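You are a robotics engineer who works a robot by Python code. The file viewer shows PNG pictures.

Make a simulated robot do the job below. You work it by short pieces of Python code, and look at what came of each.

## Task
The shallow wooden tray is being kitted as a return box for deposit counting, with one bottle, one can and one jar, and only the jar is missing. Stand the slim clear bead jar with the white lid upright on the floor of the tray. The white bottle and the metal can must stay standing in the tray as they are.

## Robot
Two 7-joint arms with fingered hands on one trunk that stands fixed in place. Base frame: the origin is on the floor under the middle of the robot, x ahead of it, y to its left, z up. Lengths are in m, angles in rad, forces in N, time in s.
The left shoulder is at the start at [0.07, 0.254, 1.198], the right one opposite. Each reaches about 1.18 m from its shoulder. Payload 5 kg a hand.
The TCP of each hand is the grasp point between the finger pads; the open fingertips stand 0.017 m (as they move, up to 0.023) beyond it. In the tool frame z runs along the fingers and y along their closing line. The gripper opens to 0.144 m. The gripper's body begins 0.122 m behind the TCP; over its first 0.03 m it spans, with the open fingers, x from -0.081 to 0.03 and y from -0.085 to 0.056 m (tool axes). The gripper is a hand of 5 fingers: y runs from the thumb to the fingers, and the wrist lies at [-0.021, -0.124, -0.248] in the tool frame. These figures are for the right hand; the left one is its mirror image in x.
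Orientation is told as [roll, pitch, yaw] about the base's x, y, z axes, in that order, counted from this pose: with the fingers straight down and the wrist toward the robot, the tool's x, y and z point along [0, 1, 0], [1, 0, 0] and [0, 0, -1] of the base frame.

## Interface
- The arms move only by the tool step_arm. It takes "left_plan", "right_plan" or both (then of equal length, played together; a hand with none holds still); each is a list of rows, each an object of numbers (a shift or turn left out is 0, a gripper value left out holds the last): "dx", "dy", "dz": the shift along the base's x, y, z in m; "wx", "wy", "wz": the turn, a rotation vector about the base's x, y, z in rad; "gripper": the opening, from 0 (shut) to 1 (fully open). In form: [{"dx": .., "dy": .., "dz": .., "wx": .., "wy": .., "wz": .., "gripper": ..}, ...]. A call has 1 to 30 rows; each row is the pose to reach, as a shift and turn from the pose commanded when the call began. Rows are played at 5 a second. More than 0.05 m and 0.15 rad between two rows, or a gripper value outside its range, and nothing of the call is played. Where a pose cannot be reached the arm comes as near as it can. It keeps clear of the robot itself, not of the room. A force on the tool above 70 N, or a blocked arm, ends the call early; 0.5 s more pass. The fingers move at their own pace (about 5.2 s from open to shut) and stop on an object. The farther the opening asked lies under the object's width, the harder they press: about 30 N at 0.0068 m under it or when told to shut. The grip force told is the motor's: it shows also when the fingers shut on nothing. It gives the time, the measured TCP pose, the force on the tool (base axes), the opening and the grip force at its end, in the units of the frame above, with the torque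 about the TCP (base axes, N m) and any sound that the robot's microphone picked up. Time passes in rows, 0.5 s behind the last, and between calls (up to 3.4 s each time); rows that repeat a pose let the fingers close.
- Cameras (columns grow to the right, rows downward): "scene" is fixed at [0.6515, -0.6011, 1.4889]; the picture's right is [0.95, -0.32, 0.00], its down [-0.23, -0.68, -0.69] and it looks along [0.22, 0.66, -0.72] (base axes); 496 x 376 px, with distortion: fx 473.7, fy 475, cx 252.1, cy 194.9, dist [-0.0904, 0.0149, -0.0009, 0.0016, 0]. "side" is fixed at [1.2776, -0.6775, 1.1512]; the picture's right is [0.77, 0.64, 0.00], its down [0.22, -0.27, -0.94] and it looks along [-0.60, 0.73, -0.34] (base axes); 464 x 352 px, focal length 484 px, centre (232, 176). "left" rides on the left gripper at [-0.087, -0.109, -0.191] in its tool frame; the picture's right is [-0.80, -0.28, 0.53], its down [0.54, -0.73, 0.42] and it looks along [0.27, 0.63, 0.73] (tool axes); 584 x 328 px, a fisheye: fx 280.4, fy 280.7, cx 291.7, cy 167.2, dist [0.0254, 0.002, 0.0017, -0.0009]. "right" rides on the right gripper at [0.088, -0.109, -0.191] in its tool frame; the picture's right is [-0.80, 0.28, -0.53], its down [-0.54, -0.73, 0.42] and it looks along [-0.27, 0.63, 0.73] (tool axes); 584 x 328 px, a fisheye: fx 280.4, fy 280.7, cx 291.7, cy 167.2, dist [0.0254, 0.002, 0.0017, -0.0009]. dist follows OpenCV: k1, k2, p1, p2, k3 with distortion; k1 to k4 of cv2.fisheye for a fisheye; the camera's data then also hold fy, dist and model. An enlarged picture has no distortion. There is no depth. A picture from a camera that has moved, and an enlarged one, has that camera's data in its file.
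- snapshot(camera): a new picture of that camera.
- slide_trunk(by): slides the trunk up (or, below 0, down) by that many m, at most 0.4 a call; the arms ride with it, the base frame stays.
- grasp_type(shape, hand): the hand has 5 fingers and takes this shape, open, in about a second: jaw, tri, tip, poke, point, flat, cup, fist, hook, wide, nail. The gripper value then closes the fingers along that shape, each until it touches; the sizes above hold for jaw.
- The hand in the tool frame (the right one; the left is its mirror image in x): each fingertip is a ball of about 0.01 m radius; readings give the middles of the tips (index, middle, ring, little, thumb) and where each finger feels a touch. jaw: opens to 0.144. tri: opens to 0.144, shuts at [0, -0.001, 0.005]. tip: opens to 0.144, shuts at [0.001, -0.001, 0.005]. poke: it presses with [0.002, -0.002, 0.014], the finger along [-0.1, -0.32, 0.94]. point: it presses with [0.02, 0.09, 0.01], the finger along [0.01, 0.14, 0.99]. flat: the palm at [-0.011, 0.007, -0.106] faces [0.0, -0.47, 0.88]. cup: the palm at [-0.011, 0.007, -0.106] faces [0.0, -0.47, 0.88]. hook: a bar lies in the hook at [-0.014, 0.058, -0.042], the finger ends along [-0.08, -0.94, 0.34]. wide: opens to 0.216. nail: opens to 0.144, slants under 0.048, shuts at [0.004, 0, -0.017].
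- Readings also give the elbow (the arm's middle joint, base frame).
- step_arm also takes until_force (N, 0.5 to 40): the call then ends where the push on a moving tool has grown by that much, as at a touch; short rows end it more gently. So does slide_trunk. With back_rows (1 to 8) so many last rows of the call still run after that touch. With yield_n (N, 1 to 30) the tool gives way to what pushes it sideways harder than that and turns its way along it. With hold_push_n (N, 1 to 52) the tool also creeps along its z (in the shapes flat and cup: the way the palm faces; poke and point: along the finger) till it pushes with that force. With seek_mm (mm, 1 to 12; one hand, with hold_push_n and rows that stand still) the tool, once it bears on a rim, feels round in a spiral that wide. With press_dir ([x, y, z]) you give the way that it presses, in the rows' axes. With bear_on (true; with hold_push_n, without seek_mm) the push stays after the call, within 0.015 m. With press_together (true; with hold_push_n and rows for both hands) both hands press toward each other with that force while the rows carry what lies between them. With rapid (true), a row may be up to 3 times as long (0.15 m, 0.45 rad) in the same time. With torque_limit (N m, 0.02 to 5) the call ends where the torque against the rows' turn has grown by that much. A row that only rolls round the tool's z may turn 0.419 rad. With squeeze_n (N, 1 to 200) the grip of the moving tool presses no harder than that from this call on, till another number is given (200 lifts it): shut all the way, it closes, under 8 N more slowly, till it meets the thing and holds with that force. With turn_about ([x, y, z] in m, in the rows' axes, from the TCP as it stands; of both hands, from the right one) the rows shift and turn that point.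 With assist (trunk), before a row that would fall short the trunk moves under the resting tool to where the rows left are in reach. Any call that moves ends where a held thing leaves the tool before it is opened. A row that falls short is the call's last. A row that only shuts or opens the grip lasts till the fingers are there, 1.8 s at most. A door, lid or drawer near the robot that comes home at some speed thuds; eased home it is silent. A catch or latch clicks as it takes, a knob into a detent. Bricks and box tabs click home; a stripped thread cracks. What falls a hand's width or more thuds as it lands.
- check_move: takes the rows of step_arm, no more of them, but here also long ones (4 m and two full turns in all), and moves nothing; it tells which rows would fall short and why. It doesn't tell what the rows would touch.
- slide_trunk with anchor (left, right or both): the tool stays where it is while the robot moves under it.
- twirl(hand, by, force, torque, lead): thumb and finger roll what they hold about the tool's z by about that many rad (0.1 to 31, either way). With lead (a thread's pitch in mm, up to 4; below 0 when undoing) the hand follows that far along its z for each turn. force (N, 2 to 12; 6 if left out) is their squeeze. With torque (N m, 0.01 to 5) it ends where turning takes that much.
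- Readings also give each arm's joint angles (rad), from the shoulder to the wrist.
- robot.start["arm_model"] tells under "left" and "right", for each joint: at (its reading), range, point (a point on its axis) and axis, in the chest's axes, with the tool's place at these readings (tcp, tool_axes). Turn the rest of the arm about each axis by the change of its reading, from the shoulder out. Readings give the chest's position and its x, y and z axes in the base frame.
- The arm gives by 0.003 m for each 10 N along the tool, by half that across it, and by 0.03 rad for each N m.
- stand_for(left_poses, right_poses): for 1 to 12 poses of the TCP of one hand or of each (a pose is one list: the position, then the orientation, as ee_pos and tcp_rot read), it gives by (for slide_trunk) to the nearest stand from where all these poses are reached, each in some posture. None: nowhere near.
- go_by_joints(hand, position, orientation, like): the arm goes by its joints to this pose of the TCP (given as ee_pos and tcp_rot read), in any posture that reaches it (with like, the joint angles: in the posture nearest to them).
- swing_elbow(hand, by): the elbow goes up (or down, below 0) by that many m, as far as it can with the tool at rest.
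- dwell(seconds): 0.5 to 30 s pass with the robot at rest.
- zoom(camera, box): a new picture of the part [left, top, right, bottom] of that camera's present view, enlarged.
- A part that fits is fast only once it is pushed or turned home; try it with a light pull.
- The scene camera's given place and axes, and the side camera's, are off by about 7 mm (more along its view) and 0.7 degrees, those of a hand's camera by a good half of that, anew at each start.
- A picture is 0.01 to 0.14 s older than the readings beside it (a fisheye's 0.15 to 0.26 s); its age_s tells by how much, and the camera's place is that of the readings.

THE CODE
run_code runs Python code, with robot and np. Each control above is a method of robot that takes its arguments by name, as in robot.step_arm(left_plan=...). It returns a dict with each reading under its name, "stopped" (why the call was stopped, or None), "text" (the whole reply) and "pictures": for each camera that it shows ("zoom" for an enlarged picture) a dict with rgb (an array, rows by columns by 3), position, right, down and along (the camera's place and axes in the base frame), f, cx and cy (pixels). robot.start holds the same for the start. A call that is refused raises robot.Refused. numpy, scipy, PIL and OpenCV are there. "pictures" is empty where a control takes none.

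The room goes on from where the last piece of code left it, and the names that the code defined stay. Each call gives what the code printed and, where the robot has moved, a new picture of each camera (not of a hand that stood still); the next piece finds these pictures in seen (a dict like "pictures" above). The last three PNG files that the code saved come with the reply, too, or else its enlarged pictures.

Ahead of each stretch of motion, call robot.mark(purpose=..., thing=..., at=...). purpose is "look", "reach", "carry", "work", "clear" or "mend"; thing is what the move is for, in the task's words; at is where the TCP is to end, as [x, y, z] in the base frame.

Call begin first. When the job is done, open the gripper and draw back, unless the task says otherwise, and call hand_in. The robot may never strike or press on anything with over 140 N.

Request:
begin()

```text
The code runs in /workdir/runs/start0.
t: 0.0
left_ee_pos: [0.794, 0.187, 0.9166]
left_tcp_rot: [0.0, 0.001, -0.001]
left_force: [0.2, -0.1, -0.7]
left_moment: [0.01, -0.01, 0.0]
left_grip_width: 0.1437
left_finger_force: 0.1
left_shape: jaw
left_fingertips: [[-0.0086, 0.0806, 0.005], [0.0162, 0.0817, 0.0059], [0.0391, 0.0831, 0.0005], [0.061, 0.0805, -0.0273], [-0.0006, -0.0825, 0.0026]]
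left_joint angles: [0.689, 0.232, -0.295, 1.857, 0.241, -1.82, 0.354]
left_elbow: [0.3825, 0.3513, 0.8653]
right_ee_pos: [0.695, -0.3899, 1.0206]
right_tcp_rot: [-0.001, 0.003, 0.0]
right_force: [-1.5, -0.2, 0.1]
right_moment: [-0.02, -0.01, 0.02]
right_grip_width: 0.144
right_finger_force: 0.1
right_shape: jaw
right_fingertips: [[0.009, 0.0815, 0.0056], [-0.017, 0.0821, 0.0053], [-0.039, 0.0834, 0.0001], [-0.0613, 0.0792, -0.026], [0.0, -0.0832, 0.0032]]
right_joint angles: [1.007, 1.159, -0.714, 2.065, -2.065, 1.487, -2.41]
right_elbow: [0.2603, -0.675, 1.1099]
trunk travel left (down, up): [-0.296, 0.644]
chest position: [0.0076, -0.0028, 1.1983]
chest axes: [[1.0, -0.0002, -0.0054], [0.0002, 1.0, 0.0015], [0.0054, -0.0015, 1.0]]
at 0 s; pictures: scene, right, left, side
```

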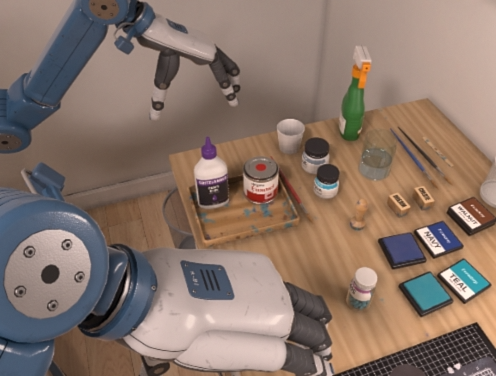

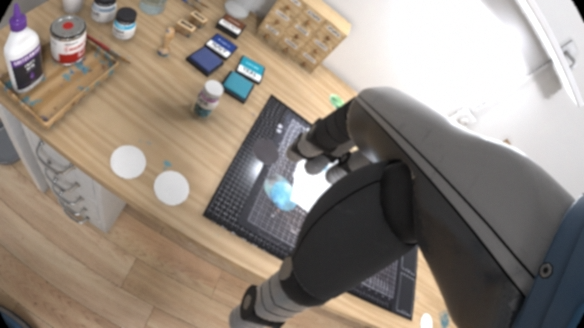

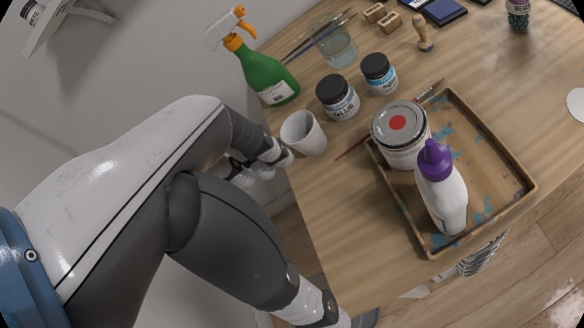

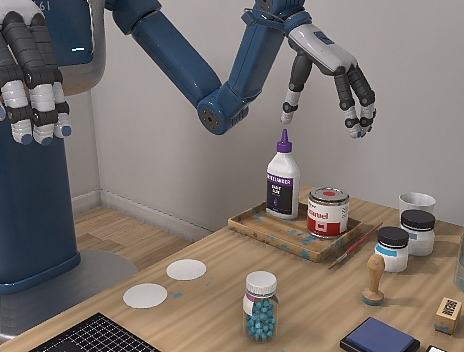

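```python
from PIL import Image
import cv2
S=robot.start
print(S.keys())
for k,p in S['pictures'].items():
    print(k,{a:(b if a!='rgb' else b.shape) for a,b in p.items()})
Z={}
def zoom(cam,box,name):
    r=robot.zoom(camera=cam,box=box)
    p=r['pictures']['zoom']
    Z[name]=p
    Image.fromarray(p['rgb']).save(name+'.png')
    print(name,{a:(b if a!='rgb' else b.shape) for a,b in p.items()})
    return p
zoom('scene',[322,250,402,330],'sc_jar')
zoom('side',[215,258,305,348],'si_jar')
zoom('scene',[170,125,320,265],'sc_tray')
print(S['arm_model'])
```

```text
dict_keys(['stopped', 'text', 't', 'left_ee_pos', 'left_tcp_rot', 'left_force', 'left_moment', 'left_grip_width', 'left_finger_force', 'left_shape', 'left_fingertips', 'left_joint angles', 'left_elbow', 'right_ee_pos', 'right_tcp_rot', 'right_force', 'right_moment', 'right_grip_width', 'right_finger_force', 'right_shape', 'right_fingertips', 'right_joint angles', 'right_elbow', 'trunk travel left (down, up)', 'chest position', 'chest axes', 'pictures', 'arm_model'])
scene {'position': array([ 0.6515, -0.6011,  1.4889]), 'right': array([ 0.9484, -0.3172,  0.    ]), 'down': array([-0.2283, -0.6827, -0.6942]), 'along': array([ 0.2202,  0.6583, -0.7198]), 'f': 473.7, 'cx': 252.1, 'cy': 194.9, 'fy': 475.0, 'dist': array([-0.0904,  0.0149, -0.0009,  0.0016,  0.    ]), 'model': 'radial', 'age_s': 0.032, 'rgb': (376, 496, 3)}
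right {'position': array([ 0.5844, -0.3023,  1.2102]), 'right': array([ 0.2836, -0.7976,  0.5324]), 'down': array([-0.7261, -0.5412, -0.424 ]), 'along': array([ 0.6263, -0.2663, -0.7327]), 'f': 280.4, 'cx': 291.7, 'cy': 167.2, 'fy': 280.7, 'dist': array([ 0.0254,  0.002 ,  0.0017, -0.0009]), 'model': 'fisheye', 'age_s': 0.181, 'rgb': (328, 584, 3)}
left {'position': array([0.6852, 0.1003, 1.1083]), 'right': array([-0.286 , -0.7957, -0.534 ]), 'down': array([-0.7261,  0.5435, -0.4212]), 'along': array([ 0.6255,  0.2672, -0.7331]), 'f': 280.4, 'cx': 291.7, 'cy': 167.2, 'fy': 280.7, 'dist': array([ 0.0254,  0.002 ,  0.0017, -0.0009]), 'model': 'fisheye', 'age_s': 0.181, 'rgb': (328, 584, 3)}
side {'position': array([ 1.2776, -0.6775,  1.1512]), 'right': array([0.7721, 0.6355, 0.    ]), 'down': array([ 0.2185, -0.2655, -0.939 ]), 'along': array([-0.5967,  0.7251, -0.3438]), 'f': 483.6, 'cx': 232.0, 'cy': 176.0, 'age_s': 0.027, 'rgb': (352, 464, 3)}
sc_jar {'position': array([ 0.6515, -0.6011,  1.4889]), 'right': array([ 0.9484, -0.3172,  0.    ]), 'down': array([-0.2283, -0.6827, -0.6942]), 'along': array([ 0.2202,  0.6583, -0.7198]), 'f': 2170.1, 'cx': -261.1, 'cy': -252.5, 'age_s': 0.032, 'rgb': (375, 496, 3)}
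si_jar {'position': array([ 1.2776, -0.6775,  1.1512]), 'right': array([0.7721, 0.6355, 0.    ]), 'down': array([ 0.2185, -0.2655, -0.939 ]), 'along': array([-0.5967,  0.7251, -0.3438]), 'f': 1891.2, 'cx': 122.5, 'cy': -320.7, 'age_s': 0.027, 'rgb': (352, 464, 3)}
sc_tray {'position': array([ 0.6515, -0.6011,  1.4889]), 'right': array([ 0.9484, -0.3172,  0.    ]), 'down': array([-0.2283, -0.6827, -0.6942]), 'along': array([ 0.2202,  0.6583, -0.7198]), 'f': 1266.3, 'cx': 267.3, 'cy': 187.0, 'age_s': 0.032, 'rgb': (375, 496, 3)}
{'left': {'at': [0.68888, 0.23195, -0.29426, 1.85738, 0.2412, -1.81985, 0.35413], 'range': [[-1.15192, 2.96706], [-0.40143, 2.56563], [-2.56563, 2.56563], [0.03491, 2.51327], [-2.86234, 2.86234], [-2.00713, 2.00713], [-3.00197, 3.00197]], 'point': [[0.0635, 0.1734, 0.0005], [0.0635, 0.2555, 0.0004], [0.1509, 0.2876, -0.1046], [0.3823, 0.3526, -0.33], [0.4899, 0.3113, -0.2459], [0.6574, 0.213, -0.0256], [0.6909, 0.2129, -0.0692]], 'axis': [[0.0, -1.0, 0.0015], [0.7684, 0.0009, 0.6399], [-0.6228, -0.2288, 0.7482], [-0.0821, -0.9319, -0.3533], [-0.5702, 0.3347, -0.7502], [-0.275, -0.9383, -0.2096], [-0.6096, 0.0016, 0.7927]], 'slides': [False, False, False, False, False, False, False], 'tcp': [0.7841, 0.1912, -0.2725], 'tool_axes': [[0.0002, 1.0, -0.0019], [1.0, -0.0002, 0.0098], [0.0097, -0.0019, -1.0]]}, 'right': {'at': [1.00653, 1.15872, -0.71314, 2.06525, -2.06438, 1.4872, -2.41047], 'range': [[-1.15192, 2.96706], [-0.40143, 2.56563], [-2.56563, 2.56563], [0.03491, 2.51327], [-2.86234, 2.86234], [-2.00713, 2.00713], [-3.00197, 3.00197]], 'point': [[0.0635, -0.1699, 0.001], [0.0635, -0.252, 0.0012], [0.1111, -0.3807, -0.0285], [0.2543, -0.6717, -0.0862], [0.3684, -0.6037, -0.0342], [0.5562, -0.408, 0.0787], [0.5897, -0.4081, 0.0351]], 'axis': [[0.0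, -1.0, 0.0015], [-0.5302, -0.0012, -0.8479], [0.3395, -0.9166, -0.211], [-0.2407, -0.3015, 0.9226], [0.6393, 0.666, 0.3845], [-0.5291, 0.7438, -0.4085], [0.6094, -0.0019, -0.7928]], 'slides': [False, False, False, False, False, False, False], 'tcp': [0.6829, -0.3873, -0.1683], 'tool_axes': [[0.0004, 1.0, -0.0021], [1.0, -0.0004, 0.0096], [0.0096, -0.0021, -1.0]]}}
at 0 s; pictures: sc_jar.png, si_jar.png, sc_tray.png
```

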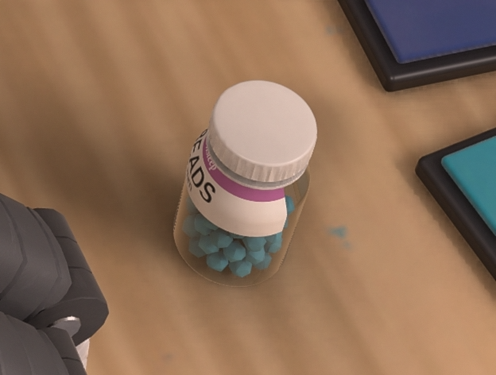

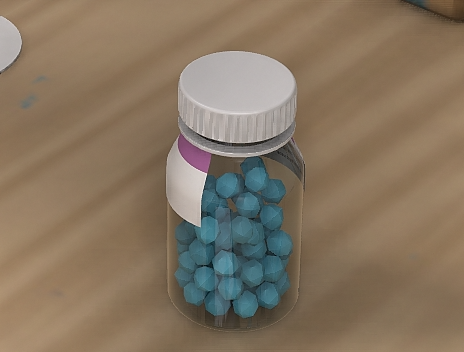

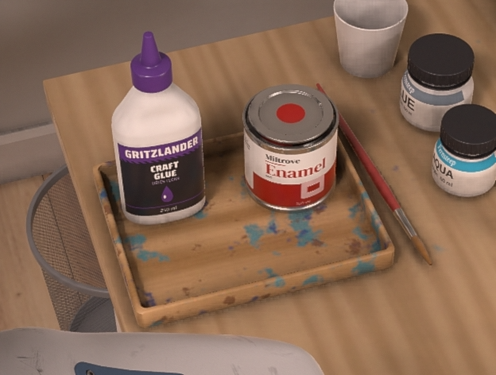

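```python
zoom('side',[215,120,375,275],'si_tray')
zoom('left',[350,70,550,270],'l_tray')
zoom('right',[0,0,150,140],'r_tray')
```

```text
si_tray {'position': array([ 1.2776, -0.6775,  1.1512]), 'right': array([0.7721, 0.6355, 0.    ]), 'down': array([ 0.2185, -0.2655, -0.939 ]), 'along': array([-0.5967,  0.7251, -0.3438]), 'f': 1098.1, 'cx': 88.9, 'cy': 127.2, 'age_s': 0.027, 'rgb': (352, 464, 3)}
l_tray {'position': array([0.6852, 0.1003, 1.1083]), 'right': array([-0.286 , -0.7957, -0.534 ]), 'down': array([-0.7261,  0.5435, -0.4212]), 'along': array([ 0.6255,  0.2672, -0.7331]), 'f': 515.0, 'cx': -108.8, 'cy': 283.3, 'age_s': 0.181, 'rgb': (584, 584, 3)}
r_tray {'position': array([ 0.5844, -0.3023,  1.2102]), 'right': array([ 0.2836, -0.7976,  0.5324]), 'down': array([-0.7261, -0.5412, -0.424 ]), 'along': array([ 0.6263, -0.2663, -0.7327]), 'f': 286.4, 'cx': 614.0, 'cy': 614.0, 'age_s': 0.181, 'rgb': (584, 584, 3)}
at 0 s; pictures: si_tray.png, l_tray.png, r_tray.png
```

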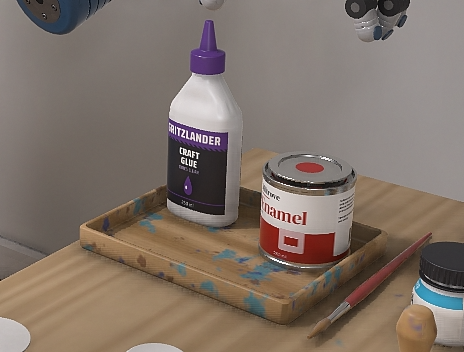

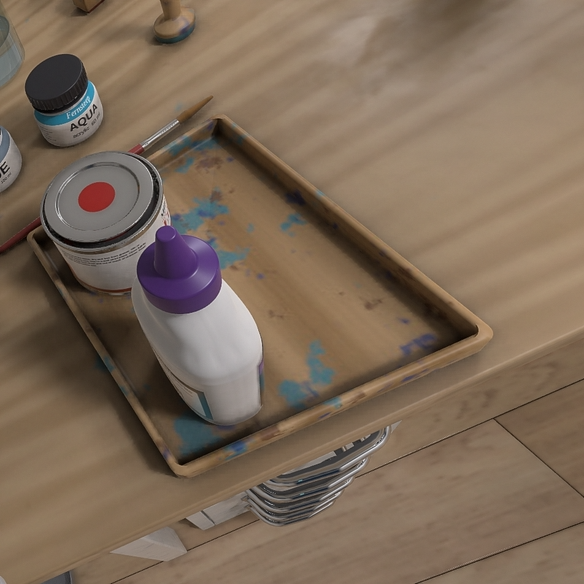

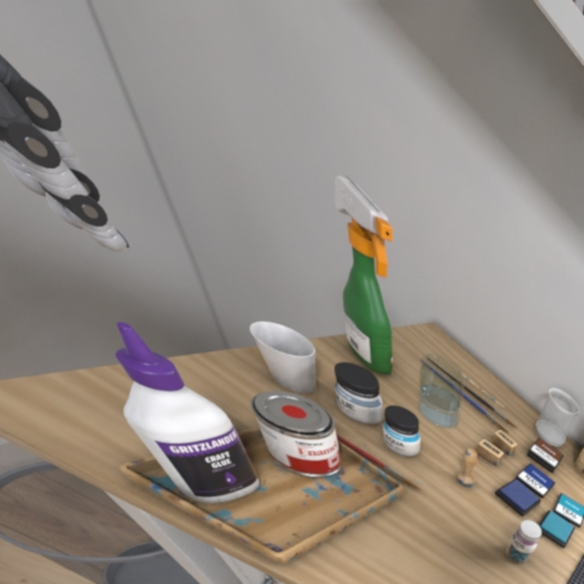

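```python
zoom('right',[170,65,250,135],'r_jar')
zoom('left',[480,0,560,60],'l_jar')
zoom('scene',[0,0,496,376],'sc_all')
```

```text
r_jar {'position': array([ 0.5844, -0.3023,  1.2102]), 'right': array([ 0.2836, -0.7976,  0.5324]), 'down': array([-0.7261, -0.5412, -0.424 ]), 'along': array([ 0.6263, -0.2663, -0.7327]), 'f': 1758.8, 'cx': 848.4, 'cy': 749.4, 'age_s': 0.181, 'rgb': (584, 584, 3)}
l_jar {'position': array([0.6852, 0.1003, 1.1083]), 'right': array([-0.286 , -0.7957, -0.534 ]), 'down': array([-0.7261,  0.5435, -0.4212]), 'along': array([ 0.6255,  0.2672, -0.7331]), 'f': 729.9, 'cx': -604.3, 'cy': 833.2, 'age_s': 0.181, 'rgb': (584, 584, 3)}
sc_all {'position': array([ 0.6515, -0.6011,  1.4889]), 'right': array([ 0.9484, -0.3172,  0.    ]), 'down': array([-0.2283, -0.6827, -0.6942]), 'along': array([ 0.2202,  0.6583, -0.7198]), 'f': 454.2, 'cx': 253.1, 'cy': 194.2, 'age_s': 0.032, 'rgb': (375, 496, 3)}
at 0 s; pictures: r_jar.png, l_jar.png, sc_all.png
```

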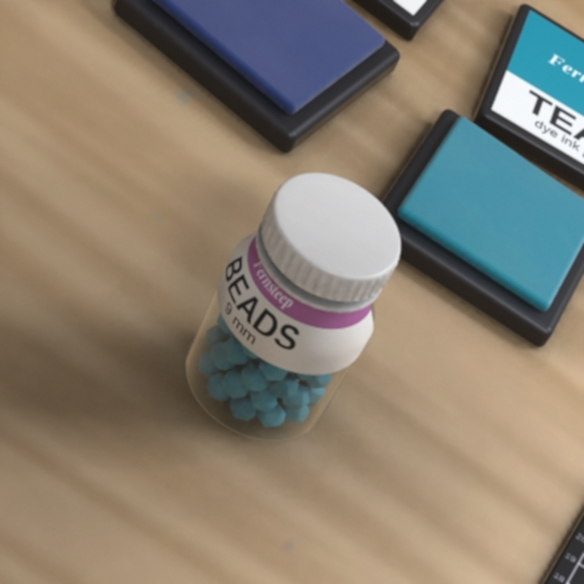

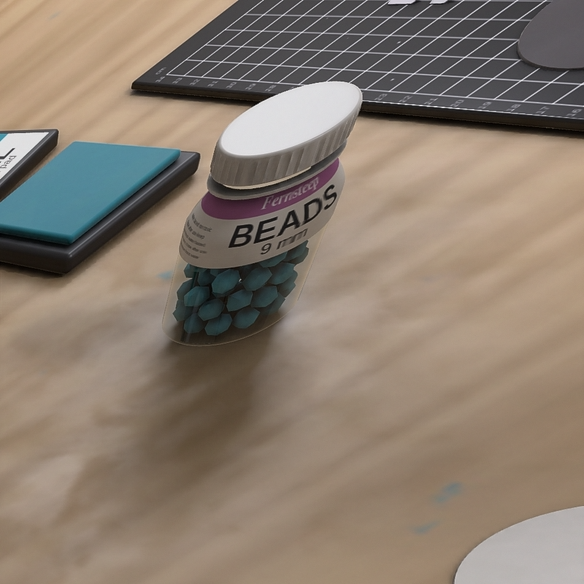

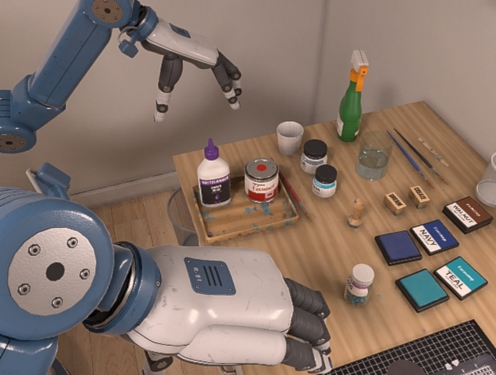

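```python
def ray(p,u,v):
    d=p['along']+p['right']*(u-p['cx'])/p['f']+p['down']*(v-p['cy'])/p.get('fy',p['f'])
    return p['position'],d/np.linalg.norm(d)
def tri(obs):
    A=np.zeros((3,3));b=np.zeros(3);R=[]
    for n,u,v in obs:
        o,d=ray(Z[n],u,v);M=np.eye(3)-np.outer(d,d);A+=M;b+=M@o;R.append((o,M))
    x=np.linalg.solve(A,b)
    return x,[round(float(np.linalg.norm(M@(x-o))),4) for o,M in R]
def proj(p,X):
    d=np.array(X)-p['position'];z=d@p['along']
    return p['cx']+p['f']*(d@p['right'])/z,p['cy']+p['f']*(d@p['down'])/z
def onz(n,u,v,z):
    o,d=ray(Z[n],u,v);return o+d*(z-o[2])/d[2]
np.set_printoptions(precision=4,suppress=True)
OBS={
'lid':[('sc_jar',263,123),('si_jar',238,82),('r_jar',336,224),('l_jar',289,120)],
'canred':[('sc_tray',291,112),('si_tray',309.5,167),('l_tray',96,197),('r_tray',294,411)],
'tip':[('sc_tray',148,33),('si_tray',209,21),('l_tray',165,232),('r_tray',122,324)],
'c_near_right':[('sc_tray',140,316),('si_tray',81,226),('l_tray',490,334),('r_tray',278,556)],
'c_far_right':[('sc_tray',393,251),('si_tray',286,304),('l_tray',221,116),('r_tray',403,486)],
'c_near_left':[('sc_tray',97,168),('l_tray',179,473),('r_tray',122,467)],
'c_far_left':[('si_tray',386,233),('l_tray',28,236)],
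'aqua':[('sc_tray',473,124),('l_tray',55,77),('r_tray',401,415)],
'brush':[('sc_tray',431,264),('si_tray',308,337),('l_tray',213,97),('r_tray',418,489)],
}
for k,o in OBS.items():
    print(k,*tri(o))
    if len(o)==4: print('    fixed',*tri(o[:2]),' hands',*tri(o[2:]))
```

```text
lid [ 0.9687 -0.2436  0.828 ] [0.0072, 0.0089, 0.0058, 0.009]
    fixed [ 0.9723 -0.24    0.8223] [0.0065, 0.0065]  hands [ 0.9556 -0.24    0.8397] [0.0007, 0.0007]
canred [0.8924 0.0644 0.8272] [0.0073, 0.0091, 0.0098, 0.0077]
    fixed [0.8952 0.0741 0.82  ] [0.0059, 0.0059]  hands [0.878  0.0577 0.8432] [0.0007, 0.0007]
tip [0.7877 0.0697 0.9291] [0.0061, 0.0092, 0.0083, 0.007]
    fixed [0.7897 0.0791 0.9225] [0.0052, 0.0052]  hands [0.7788 0.0642 0.9402] [0.0005, 0.0005]
c_near_right [ 0.7412 -0.0389  0.7672] [0.0044, 0.0087, 0.0082, 0.0081]
    fixed [ 0.7432 -0.0335  0.7597] [0.0043, 0.0043]  hands [ 0.7348 -0.0403  0.7824] [0.0021, 0.0021]
c_far_right [ 0.9371 -0.0429  0.766 ] [0.0075, 0.0094, 0.0106, 0.0073]
    fixed [ 0.9406 -0.0345  0.7579] [0.006, 0.006]  hands [ 0.9219 -0.0454  0.7829] [0.0011, 0.0011]
c_near_left [0.7412 0.1076 0.7833] [0.006, 0.002, 0.0047]
c_far_left [0.9457 0.1044 0.7592] [0.0031, 0.0031]
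aqua [1.019  0.0228 0.8189] [0.0084, 0.0068, 0.0056]
brush [ 0.9626 -0.0539  0.754 ] [0.0077, 0.0097, 0.0111, 0.0101]
    fixed [ 0.9672 -0.0478  0.747 ] [0.0065, 0.0065]  hands [ 0.9436 -0.0554  0.774 ] [0.0007, 0.0007]
at 0 s; pictures: none, as the robot has not moved
```

```python
zoom('side',[270,70,390,160],'si_lh')
zoom('scene',[140,50,260,140],'sc_lh')
zoom('side',[0,80,100,160],'si_rh')
from scipy.spatial.transform import Rotation as Rot
R0=np.array([[0,1,0],[1,0,0],[0,0,-1.]]).T
def toolR(rpy): return Rot.from_euler('xyz',rpy).as_matrix()@R0
for h,ns in (('left',['si_lh','sc_lh']),('right',['si_rh'])):
    R=toolR(S[h+'_tcp_rot']);P=np.array(S[h+'_ee_pos'])
    for t in S[h+'_fingertips']:
        X=P+R@np.array(t)
        print(h,X,[np.round(proj(Z[n],X),1) for n in ns])
```

```text
si_lh {'position': array([ 1.2776, -0.6775,  1.1512]), 'right': array([0.7721, 0.6355, 0.    ]), 'down': array([ 0.2185, -0.2655, -0.939 ]), 'along': array([-0.5967,  0.7251, -0.3438]), 'f': 1869.7, 'cx': -146.9, 'cy': 411.9, 'age_s': 0.027, 'rgb': (352, 464, 3)}
sc_lh {'position': array([ 0.6515, -0.6011,  1.4889]), 'right': array([ 0.9484, -0.3172,  0.    ]), 'down': array([-0.2283, -0.6827, -0.6942]), 'along': array([ 0.2202,  0.6583, -0.7198]), 'f': 1930.3, 'cx': 463.5, 'cy': 597.6, 'age_s': 0.032, 'rgb': (375, 496, 3)}
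si_rh {'position': array([ 1.2776, -0.6775,  1.1512]), 'right': array([0.7721, 0.6355, 0.    ]), 'down': array([ 0.2185, -0.2655, -0.939 ]), 'along': array([-0.5967,  0.7251, -0.3438]), 'f': 2127.6, 'cx': 1020.8, 'cy': 422.4, 'age_s': 0.027, 'rgb': (352, 464, 3)}
left [0.8746 0.1783 0.9115] [array([314.3, 233.1]), array([393.1, 237.9])]
left [0.8757 0.2031 0.9106] [array([338.2, 225.7]), array([381.1, 212. ])]
left [0.8771 0.226  0.916 ] [array([361.3, 207.6]), array([370.7, 178.6])]
left [0.8746 0.2479 0.9438] [array([380. , 147.4]), array([352.1, 111. ])]
left [0.7115 0.1865 0.9141] [array([ 53.3, 178.7]), array([ 69.6, 286.6])]
right [ 0.7765 -0.3809  1.0147] [array([268.3, 194.4])]
right [ 0.7771 -0.4069  1.0151] [array([178.3, 212.7])]
right [ 0.7784 -0.4289  1.0203] [array([ 95.8, 210.3])]
right [ 0.7743 -0.4512  1.0464] [array([-19.8, 117.7])]
right [ 0.6118 -0.3899  1.0176] [array([-60.7, 107.6])]
at 0 s; pictures: si_lh.png, sc_lh.png, si_rh.png
```

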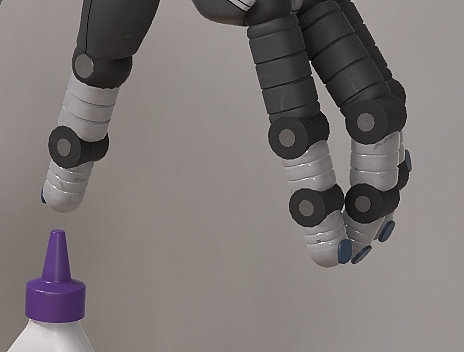

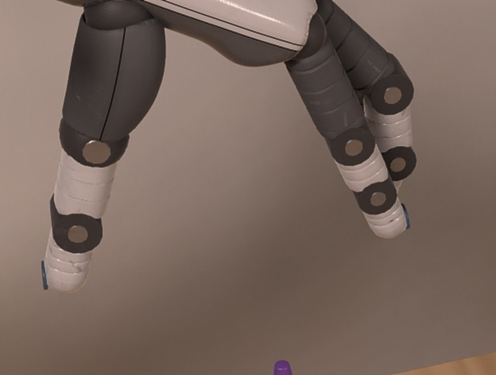

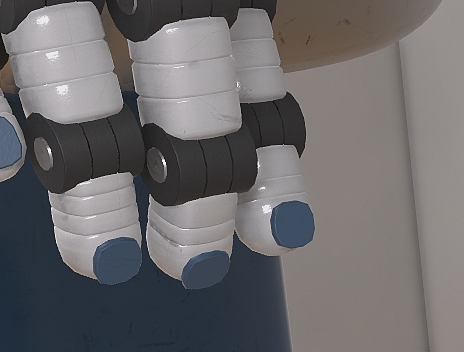

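```python
from scipy.optimize import least_squares
def tipW(r,h,i):
    return np.array(r[h+'_ee_pos'])+toolR(r[h+'_tcp_rot'])@np.array(r[h+'_fingertips'][i])
KN=[('si_lh',63,193,tipW(S,'left',4)),('si_lh',327,247,tipW(S,'left',0)),
    ('sc_lh',66,273,tipW(S,'left',4)),('sc_lh',387,219,tipW(S,'left',0)),
    ('si_rh',273,220,tipW(S,'right',0)),('si_rh',184,246,tipW(S,'right',1)),('si_rh',96,242,tipW(S,'right',2))]
cams=['sc','si','l','r']
def camof(n): return n.split('_')[0]
def corr(p,c):
    # c: shift in camera axes (3), rotation in camera axes (3)
    B=np.array([p['right'],p['down'],p['along']]).T
    B2=B@Rot.from_rotvec(c[3:]).as_matrix()
    q=dict(p);q['position']=p['position']+B@c[:3];q['right'],q['down'],q['along']=B2.T
    return q
def bundle(OBS,KN):
    keys=list(OBS)
    x0=np.concatenate([np.zeros(24)]+[tri(OBS[k])[0] for k in keys])
    def res(x):
        C={c:x[6*i:6*i+6] for i,c in enumerate(cams)};r=[]
        for c in cams:
            s=1 if c in('sc','si') else 0.55
            r+=list(C[c][:3]/(np.array([.005,.005,.008])*s))+list(C[c][3:]/(0.008*s))
        def add(n,u,v,X,sig):
            q=corr(Z[n],C[camof(n)]);o,d=ray(q,u,v);e=(X-o)-d*((X-o)@d);r.extend(e/sig)
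        for j,k in enumerate(keys):
            for n,u,v in OBS[k]: add(n,u,v,x[24+3*j:27+3*j],0.002 if k.startswith('c_') else 0.001)
        for n,u,v,X in KN: add(n,u,v,X,0.0015)
        return np.array(r)
    s=least_squares(res,x0)
    cov=np.linalg.inv(s.jac.T@s.jac);sd=np.sqrt(np.diag(cov))
    C={c:s.x[6*i:6*i+6] for i,c in enumerate(cams)}
    P={k:s.x[24+3*j:27+3*j] for j,k in enumerate(keys)}
    print('cost',s.cost,len(s.fun))
    for c in cams: print(c,C[c])
    for j,k in enumerate(keys): print(k,P[k],sd[24+3*j:27+3*j])
    return C,P
C,P=bundle(OBS,KN)
zoom('side',[110,245,220,320],'si_disc')
zoom('right',[100,135,210,215],'r_disc')
zoom('scene',[370,210,496,325],'sc_pads')
```

```text
cost 16.222117713501078 141
sc [ 0.0019  0.0035  0.0014 -0.0059 -0.002   0.0087]
si [-0.0009 -0.0065  0.006   0.0021 -0.0038  0.0013]
l [-0.003  -0.0006  0.0021  0.0004 -0.0049  0.0039]
r [ 0.0036  0.0008  0.0055 -0.0039  0.008  -0.0013]
lid [ 0.9672 -0.2476  0.8296] [0.0016 0.0017 0.0017]
canred [0.892  0.0591 0.8284] [0.0011 0.0017 0.0014]
tip [0.7888 0.0651 0.929 ] [0.001  0.0016 0.0012]
c_near_right [ 0.7415 -0.0431  0.7682] [0.0015 0.0019 0.0021]
c_far_right [ 0.936  -0.0477  0.7676] [0.0017 0.002  0.0021]
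c_near_left [0.7465 0.1113 0.7671] [0.0017 0.0027 0.0034]
c_far_left [0.94   0.107  0.7677] [0.002  0.0026 0.0024]
aqua [1.0273 0.0212 0.8085] [0.0018 0.0018 0.0019]
brush [ 0.9612 -0.0587  0.7557] [0.0014 0.0017 0.0017]
si_disc {'position': array([ 1.2776, -0.6775,  1.1512]), 'right': array([0.7721, 0.6355, 0.    ]), 'down': array([ 0.2185, -0.2655, -0.939 ]), 'along': array([-0.5967,  0.7251, -0.3438]), 'f': 2039.7, 'cx': 514.6, 'cy': -273.2, 'age_s': 0.027, 'rgb': (352, 464, 3)}
r_disc {'position': array([ 0.5844, -0.3023,  1.2102]), 'right': array([ 0.2836, -0.7976,  0.5324]), 'down': array([-0.7261, -0.5412, -0.424 ]), 'along': array([ 0.6263, -0.2663, -0.7327]), 'f': 1143.1, 'cx': 925.7, 'cy': 253.7, 'age_s': 0.181, 'rgb': (584, 584, 3)}
sc_pads {'position': array([ 0.6515, -0.6011,  1.4889]), 'right': array([ 0.9484, -0.3172,  0.    ]), 'down': array([-0.2283, -0.6827, -0.6942]), 'along': array([ 0.2202,  0.6583, -0.7198]), 'f': 1497.1, 'cx': -336.0, 'cy': -48.0, 'age_s': 0.032, 'rgb': (375, 496, 3)}
at 0 s; pictures: si_disc.png, r_disc.png, sc_pads.png
```

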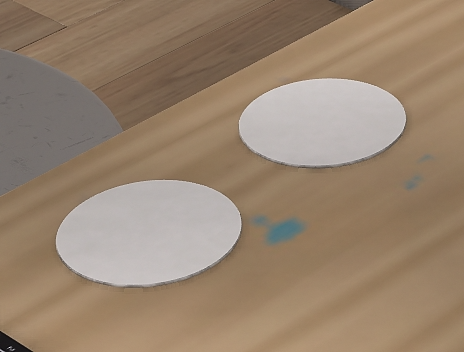

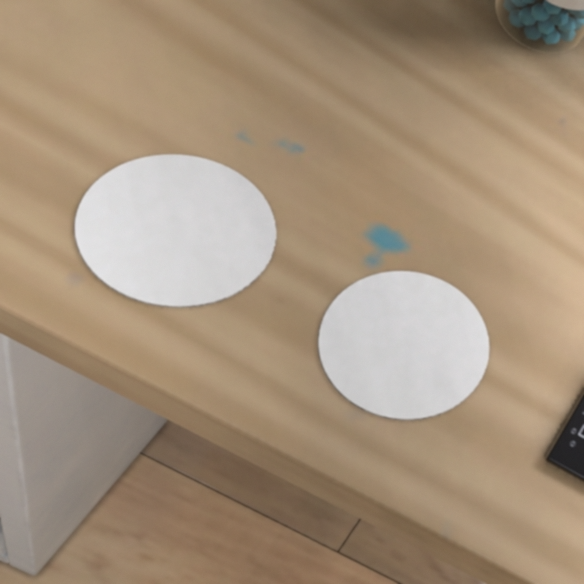

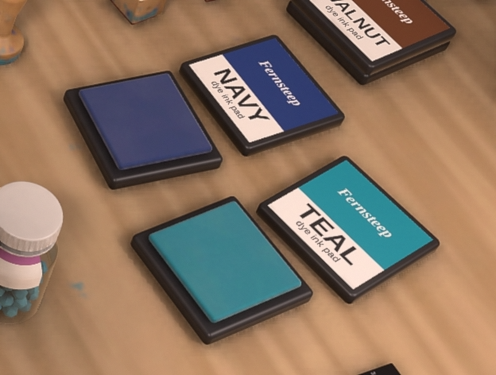

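```python
OBS.update({
'disc1':[('si_disc',322.5,121),('r_disc',175.5,230)],
'disc2':[('si_disc',149,231),('r_disc',404,345)],
'splat':[('si_disc',285,230),('r_disc',387,239)],
'spot':[('sc_jar',340,232),('l_jar',166,275)],
'spot2':[('si_disc',413,182),('r_disc',291,147),('l_jar',448,493)],
'tealA':[('sc_pads',149,235),('r_jar',398,210),('l_jar',70,240)],
'tealB':[('sc_pads',213,317),('r_jar',544,305),('l_jar',179,150)],
})
C,P=bundle(OBS,KN)
def ZC(n): return corr(Z[n],C[camof(n)])
def onzc(n,u,v,z):
    o,d=ray(ZC(n),u,v);return o+d*(z-o[2])/d[2]
def circ(im,p,c,r,col):
    pts=[proj(p,np.array(c)+r*np.array([np.cos(a),np.sin(a),0])) for a in np.linspace(0,2*np.pi,60)]
    cv2.polylines(im,[(np.array(pts)*16).astype(np.int32)],True,col,1,cv2.LINE_AA,4)
L=P['lid']
for n in ['sc_jar','si_jar','r_jar']:
    im=Z[n]['rgb'].copy();p=ZC(n)
    circ(im,p,L,0.0185,(255,0,0));circ(im,p,L-[0,0,.012],0.019,(255,0,0))
    circ(im,p,[L[0],L[1],0.752],0.0225,(0,255,0));circ(im,p,[L[0],L[1],0.80],0.0225,(0,255,0))
    Image.fromarray(im).save('o_'+n+'.png')
```

```text
cost 19.257266764813004 192
sc [ 0.0017  0.0033 -0.0008 -0.0064 -0.0015  0.0085]
si [-0.0016 -0.0066  0.007   0.002  -0.003   0.001 ]
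l [-0.0036 -0.0011  0.0012  0.0008 -0.0034  0.0058]
r [ 0.0042  0.0008  0.0057 -0.0022  0.0088 -0.0029]
lid [ 0.9671 -0.2485  0.8303] [0.0016 0.0014 0.0016]
canred [0.8921 0.0586 0.8287] [0.0011 0.0016 0.0014]
tip [0.7888 0.0647 0.9291] [0.001  0.0016 0.0012]
c_near_right [ 0.7415 -0.0437  0.7683] [0.0015 0.0019 0.0021]
c_far_right [ 0.936  -0.0484  0.7681] [0.0017 0.0019 0.0021]
c_near_left [0.7465 0.1111 0.7667] [0.0017 0.0027 0.0033]
c_far_left [0.94   0.1064 0.7681] [0.002  0.0025 0.0024]
aqua [1.0272 0.0204 0.8091] [0.0018 0.0017 0.0019]
brush [ 0.9612 -0.0595  0.7562] [0.0014 0.0015 0.0016]
disc1 [ 0.7836 -0.198   0.7505] [0.0015 0.0015 0.0018]
disc2 [ 0.7885 -0.2878  0.7504] [0.0016 0.0014 0.0018]
splat [ 0.8244 -0.2578  0.7505] [0.0016 0.0015 0.0018]
spot [ 1.0095 -0.2589  0.7501] [0.002  0.0017 0.0022]
spot2 [ 0.8382 -0.2069  0.7498] [0.0015 0.0014 0.0017]
tealA [ 1.0563 -0.2499  0.7645] [0.0021 0.0015 0.0022]
tealB [ 1.0604 -0.307   0.7657] [0.0022 0.0016 0.0022]
at 0 s; pictures: o_sc_jar.png, o_si_jar.png, o_r_jar.png
```

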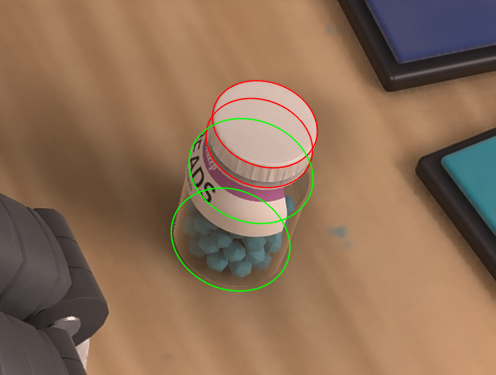

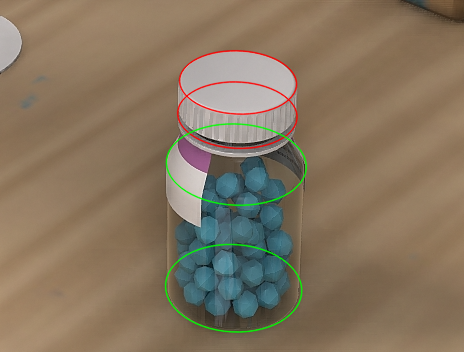

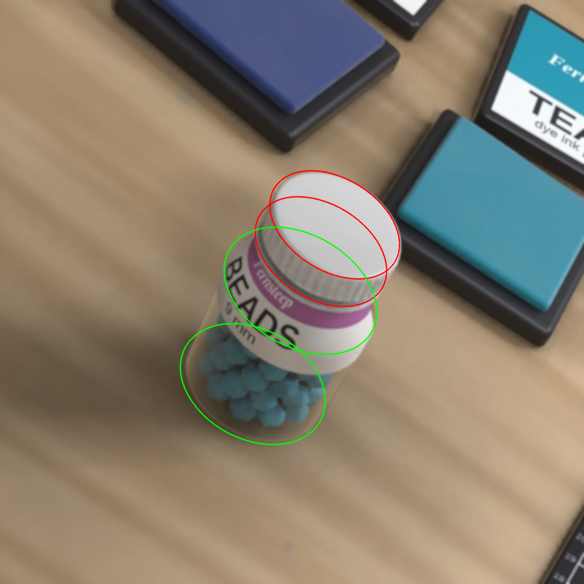

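```python
def tric(obs):
    A=np.zeros((3,3));b=np.zeros(3);R=[]
    for n,u,v in obs:
        o,d=ray(ZC(n),u,v);M=np.eye(3)-np.outer(d,d);A+=M;b+=M@o;R.append((o,M))
    x=np.linalg.solve(A,b)
    return x,[round(float(np.linalg.norm(M@(x-o))),4) for o,M in R]
print('floor',tric([('sc_tray',277,279),('l_tray',293,223)]))
print('floor',tric([('sc_tray',254,235),('l_tray',231,258),('si_tray',226,256)]))
T=np.array([0.828,-0.005,0.755])
for n in ['sc_tray','si_tray','l_tray']:
    im=Z[n]['rgb'].copy();p=ZC(n)
    circ(im,p,P['canred'],0.034,(255,255,0));circ(im,p,[*P['canred'][:2],0.755],0.034,(255,255,0))
    circ(im,p,[*P['tip'][:2],0.755],0.033,(255,255,0))
    circ(im,p,T,0.022,(0,255,0));circ(im,p,T+[0,0,.08],0.0185,(0,255,0))
    Image.fromarray(cv2.resize(im,None,fx=1.6,fy=1.6,interpolation=cv2.INTER_CUBIC)).save('o_'+n+'.png')
p0=np.array(S['right_ee_pos'])
def rows_abs(pts,p0): return [dict(dx=float(p[0]-p0[0]),dy=float(p[1]-p0[1]),dz=float(p[2]-p0[2])) for p in pts]
r=robot.check_move(right_plan=rows_abs([[0.967,-0.245,0.88],[0.967,-0.245,0.792],[0.967,-0.245,0.835],[0.828,-0.002,0.835],[0.828,-0.002,0.797],[0.828,-0.002,0.87],[0.80,-0.15,0.93]],p0))
print(r['text'])
```

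```text
floor (array([ 0.8481, -0.0317,  0.75  ]), [0.0013, 0.0013])
floor (array([0.8461, 0.0111, 0.7549]), [0.001, 0.0018, 0.0018])
every row is in reach
right fingertips at the last pose, as now bent (base frame): [[0.879, -0.14, 0.926], [0.88, -0.165, 0.925], [0.881, -0.188, 0.931], [0.878, -0.21, 0.957], [0.715, -0.149, 0.928]]
at 0 s; pictures: scene, side, o_sc_tray.png, o_si_tray.png, o_l_tray.png
```

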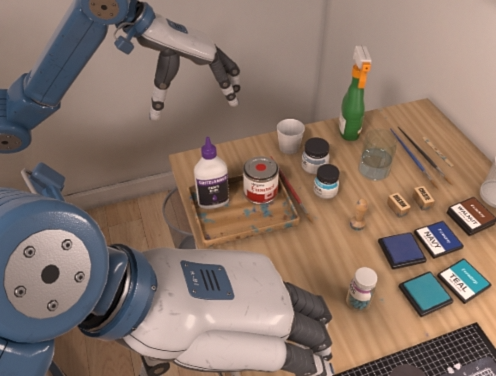

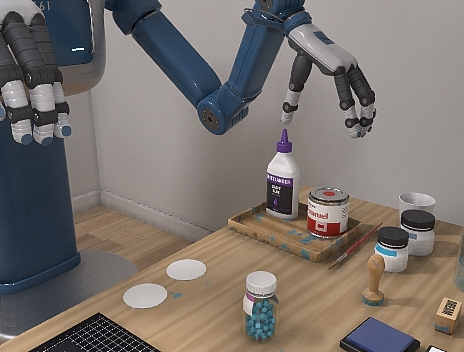

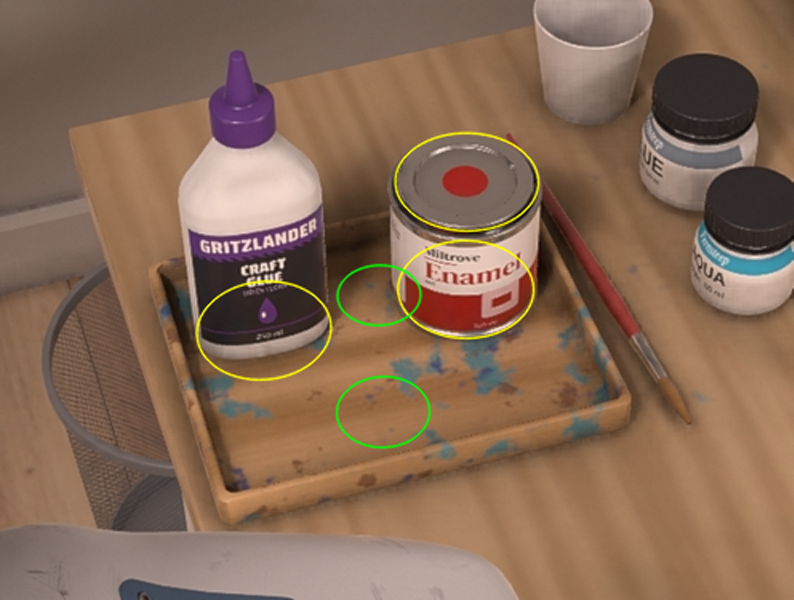

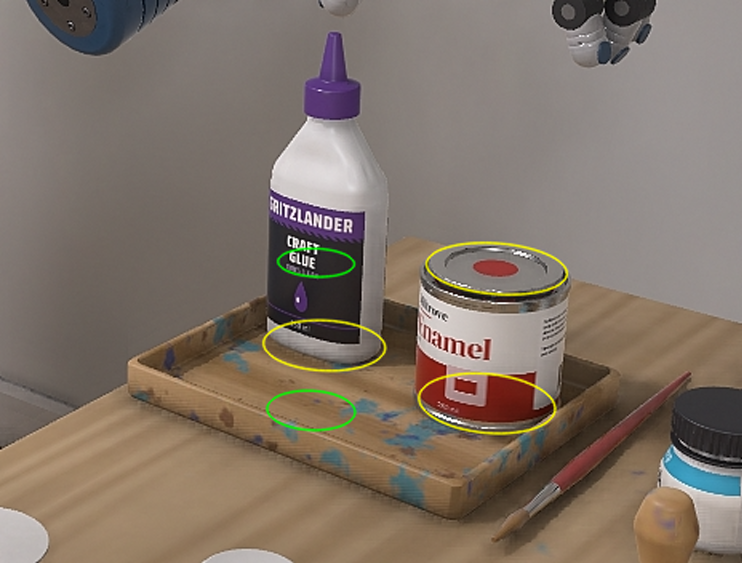

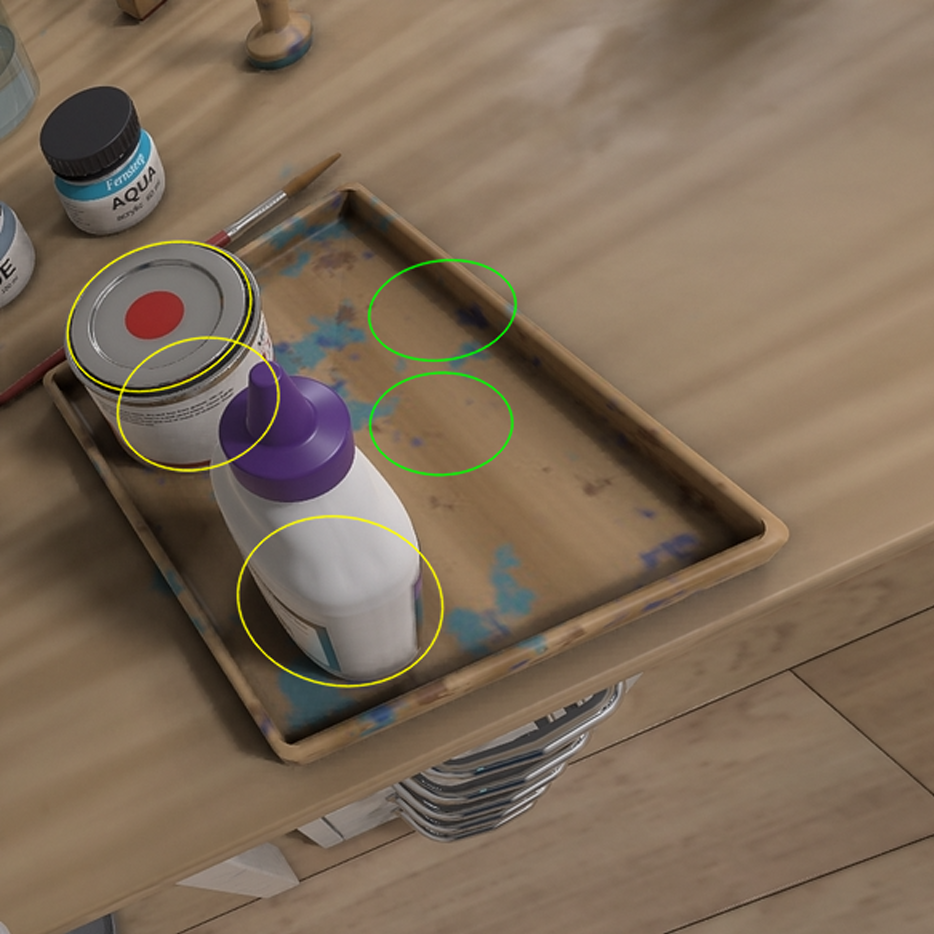

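```python
from math import comb
def bez(ctrl,n):
    ctrl=np.array(ctrl,float);m=len(ctrl)-1
    t=np.linspace(0,1,500)
    B=sum(comb(m,i)*(t**i*(1-t)**(m-i))[:,None]*ctrl[i] for i in range(m+1))
    s=np.r_[0,np.cumsum(np.linalg.norm(np.diff(B,axis=0),axis=1))]
    u=np.arange(1,n+1)/n;u=(1-np.cos(np.pi*u))/2*s[-1]
    return np.array([np.interp(u,s,B[:,k]) for k in range(3)]).T
cmd=np.array(S['right_ee_pos'])
G=np.array([0.967,-0.245,0.793])
pre=np.array([0.967,-0.245,0.865])
pts=bez([cmd,[0.83,-0.318,1.0],[0.967,-0.245,0.96],pre],14)
print(np.linalg.norm(np.diff(np.vstack([cmd,pts]),axis=0),axis=1).max())
rows=rows_abs(pts,cmd)
for i,w in enumerate(rows): w['gripper']=float(1-0.45*min(1,(i+1)/12))
robot.mark(purpose='reach',thing='bead jar',at=G.tolist())
r=robot.grasp_type(shape='tri',hand='right')
r=robot.step_arm(right_plan=rows);cmd=pre.copy()
print(r['text'])
R1=r
zoom('side',[170,170,350,350],'si_pre')
zoom('scene',[290,190,440,330],'sc_pre')
zoom('right',[160,100,360,300],'r_pre')
```

```text
0.04116565775021154
t: 5.0
left_ee_pos: [0.7936, 0.1875, 0.9163]
left_tcp_rot: [0.0, 0.001, -0.001]
left_force: [-0.4, 0.2, -0.3]
left_moment: [0.02, -0.01, -0.01]
left_grip_width: 0.1437
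left_finger_force: 0.1
left_shape: jaw
left_fingertips: [[-0.0086, 0.0806, 0.005], [0.0162, 0.0817, 0.0059], [0.0391, 0.0831, 0.0005], [0.061, 0.0805, -0.0273], [-0.0006, -0.0825, 0.0026]]
left_joint angles: [0.689, 0.232, -0.295, 1.862, 0.241, -1.824, 0.354]
left_elbow: [0.3891, 0.3504, 0.8673]
right_ee_pos: [0.9639, -0.2439, 0.8656]
right_tcp_rot: [0.001, 0.003, 0.0]
right_force: [0.1, 0.2, -0.5]
right_moment: [0.0, 0.02, 0.03]
right_grip_width: 0.0785
right_finger_force: 0.2
right_shape: tri
right_fingertips: [[0.0119, 0.0502, 0.0073], [-0.0122, 0.0487, 0.005], [-0.0359, -0.0097, -0.0788], [-0.0504, -0.0116, -0.0875], [0.0004, -0.0502, 0.0038]]
right_joint angles: [1.136, 0.534, -0.956, 1.271, -2.4, 1.244, -2.559]
right_elbow: [0.459, -0.4625, 1.0387]
right joints allow a turn about the tool's z of: [1.571, -0.349]
trunk travel left (down, up): [-0.296, 0.644]
chest position: [0.0079, 0.0003, 1.1976]
chest axes: [[1.0, 0.0, -0.0066], [0.0, 1.0, 0.0005], [0.0066, -0.0005, 1.0]]
si_pre {'position': array([ 1.2776, -0.6775,  1.1512]), 'right': array([0.7721, 0.6355, 0.    ]), 'down': array([ 0.2185, -0.2655, -0.939 ]), 'along': array([-0.5967,  0.7251, -0.3438]), 'f': 945.6, 'cx': 177.2, 'cy': 11.7, 'age_s': 0.044, 'rgb': (352, 464, 3)}
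sc_pre {'position': array([ 0.6515, -0.6011,  1.4889]), 'right': array([ 0.9484, -0.3172,  0.    ]), 'down': array([-0.2283, -0.6827, -0.6942]), 'along': array([ 0.2202,  0.6583, -0.7198]), 'f': 1246.4, 'cx': -54.2, 'cy': 12.9, 'age_s': 0.05, 'rgb': (375, 496, 3)}
r_pre {'position': array([ 0.8545, -0.1575,  1.0571]), 'right': array([ 0.2835, -0.7977,  0.5322]), 'down': array([-0.7266, -0.5409, -0.4236]), 'along': array([ 0.6257, -0.2667, -0.733 ]), 'f': 718.2, 'cx': 391.9, 'cy': 188.6, 'age_s': 0.165, 'rgb': (584, 584, 3)}
at 5 s; pictures: scene, right, side, si_pre.png, sc_pre.png, r_pre.png
```

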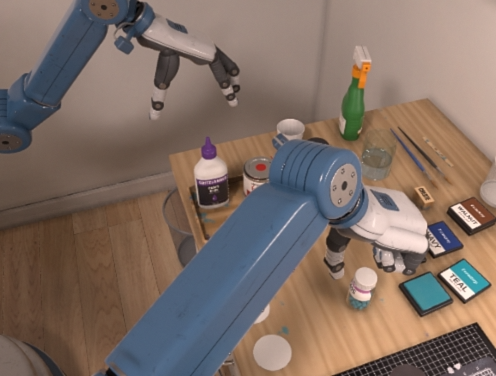

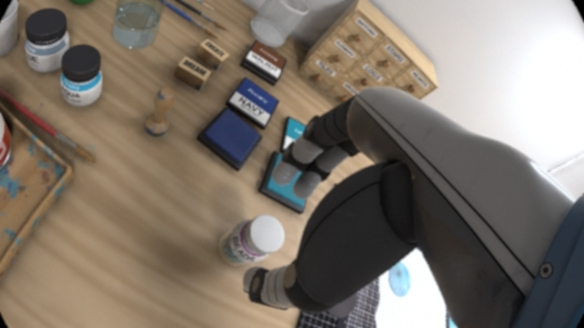

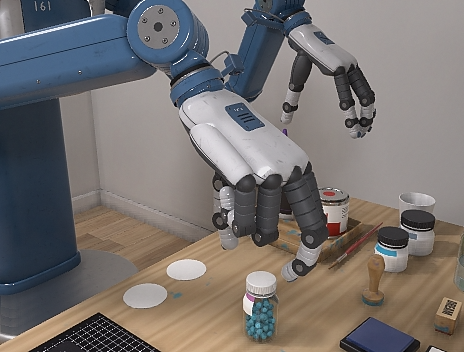

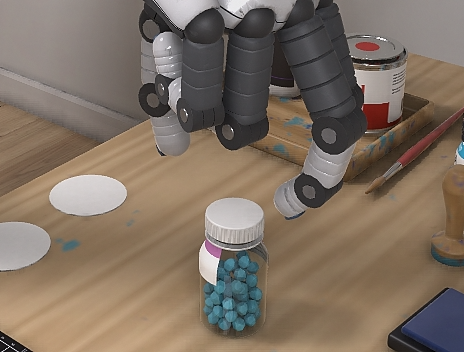

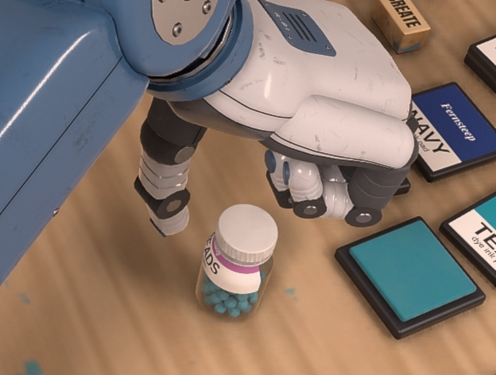

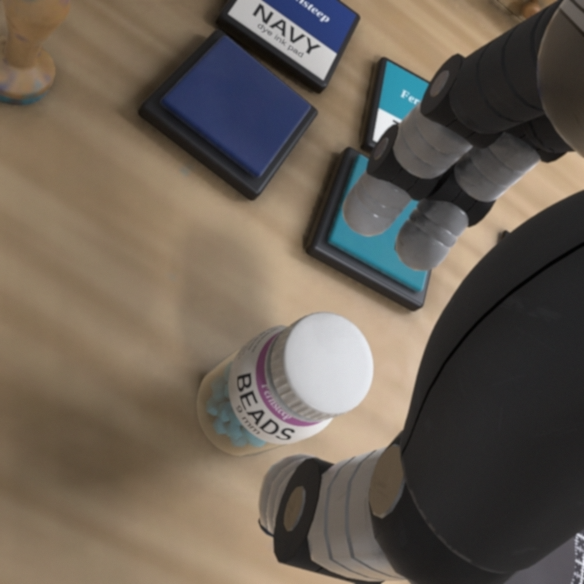

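```python
print('lid from hand cam',onzc('r_pre',329,364,0.8303), onz('r_pre',329,364,0.8303))
tcp=np.array(R1['right_ee_pos'])
for i in (0,1,4):
    X=tipW(R1,'right',i);print(i,X,[np.round(proj(ZC(n),X),1) for n in ('si_pre','sc_pre','r_pre')])
def ony(n,u,v,y):
    o,d=ray(ZC(n),u,v);return o+d*(y-o[1])/d[1]
for u,v in((309,192),(328,136)): print('mid',ony('si_pre',u,v,tcp[1]-0.025)-tcp)
for u,v in((382,152),(440,84)): print('idx',ony('r_pre',u,v,tcp[1]+0.023)-tcp,ony('r_pre',u,v,tcp[1]+0.028)-tcp)
r=robot.snapshot(camera='left');Image.fromarray(r['pictures']['left']['rgb']).save('left.png')
zoom('side',[110,0,350,130],'si_wr')
zoom('scene',[80,0,200,90],'sc_lcam')
```

```text
lid from hand cam [ 0.967  -0.2491  0.8303] [ 0.9632 -0.242   0.8303]
0 [ 1.0141 -0.232   0.8582] [array([314.2, 188.1]), array([309.7, 161.7]), array([370.6, 208.5])]
1 [ 1.0126 -0.2561  0.8604] [array([290.4, 200.2]), array([328.6, 190.2]), array([425.2, 244.1])]
4 [ 0.9137 -0.2435  0.862 ] [array([174.8, 140.1]), array([172.7, 216.8]), array([302.2, 497.5])]
mid [ 0.0686 -0.025   0.0139]
mid [ 0.0785 -0.025   0.0521]
idx [0.057  0.023  0.0133] [0.043  0.028  0.0285]
idx [0.07   0.023  0.0418] [0.0549 0.028  0.0545]
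si_wr {'position': array([ 1.2776, -0.6775,  1.1512]), 'right': array([0.7721, 0.6355, 0.    ]), 'down': array([ 0.2185, -0.2655, -0.939 ]), 'along': array([-0.5967,  0.7251, -0.3438]), 'f': 934.9, 'cx': 235.9, 'cy': 340.3, 'age_s': 0.044, 'rgb': (352, 464, 3)}
sc_lcam {'position': array([ 0.6515, -0.6011,  1.4889]), 'right': array([ 0.9484, -0.3172,  0.    ]), 'down': array([-0.2283, -0.6827, -0.6942]), 'along': array([ 0.2202,  0.6583, -0.7198]), 'f': 1879.3, 'cx': 703.4, 'cy': 792.3, 'age_s': 0.05, 'rgb': (375, 496, 3)}
at 5 s; pictures: left.png, si_wr.png, sc_lcam.png
```

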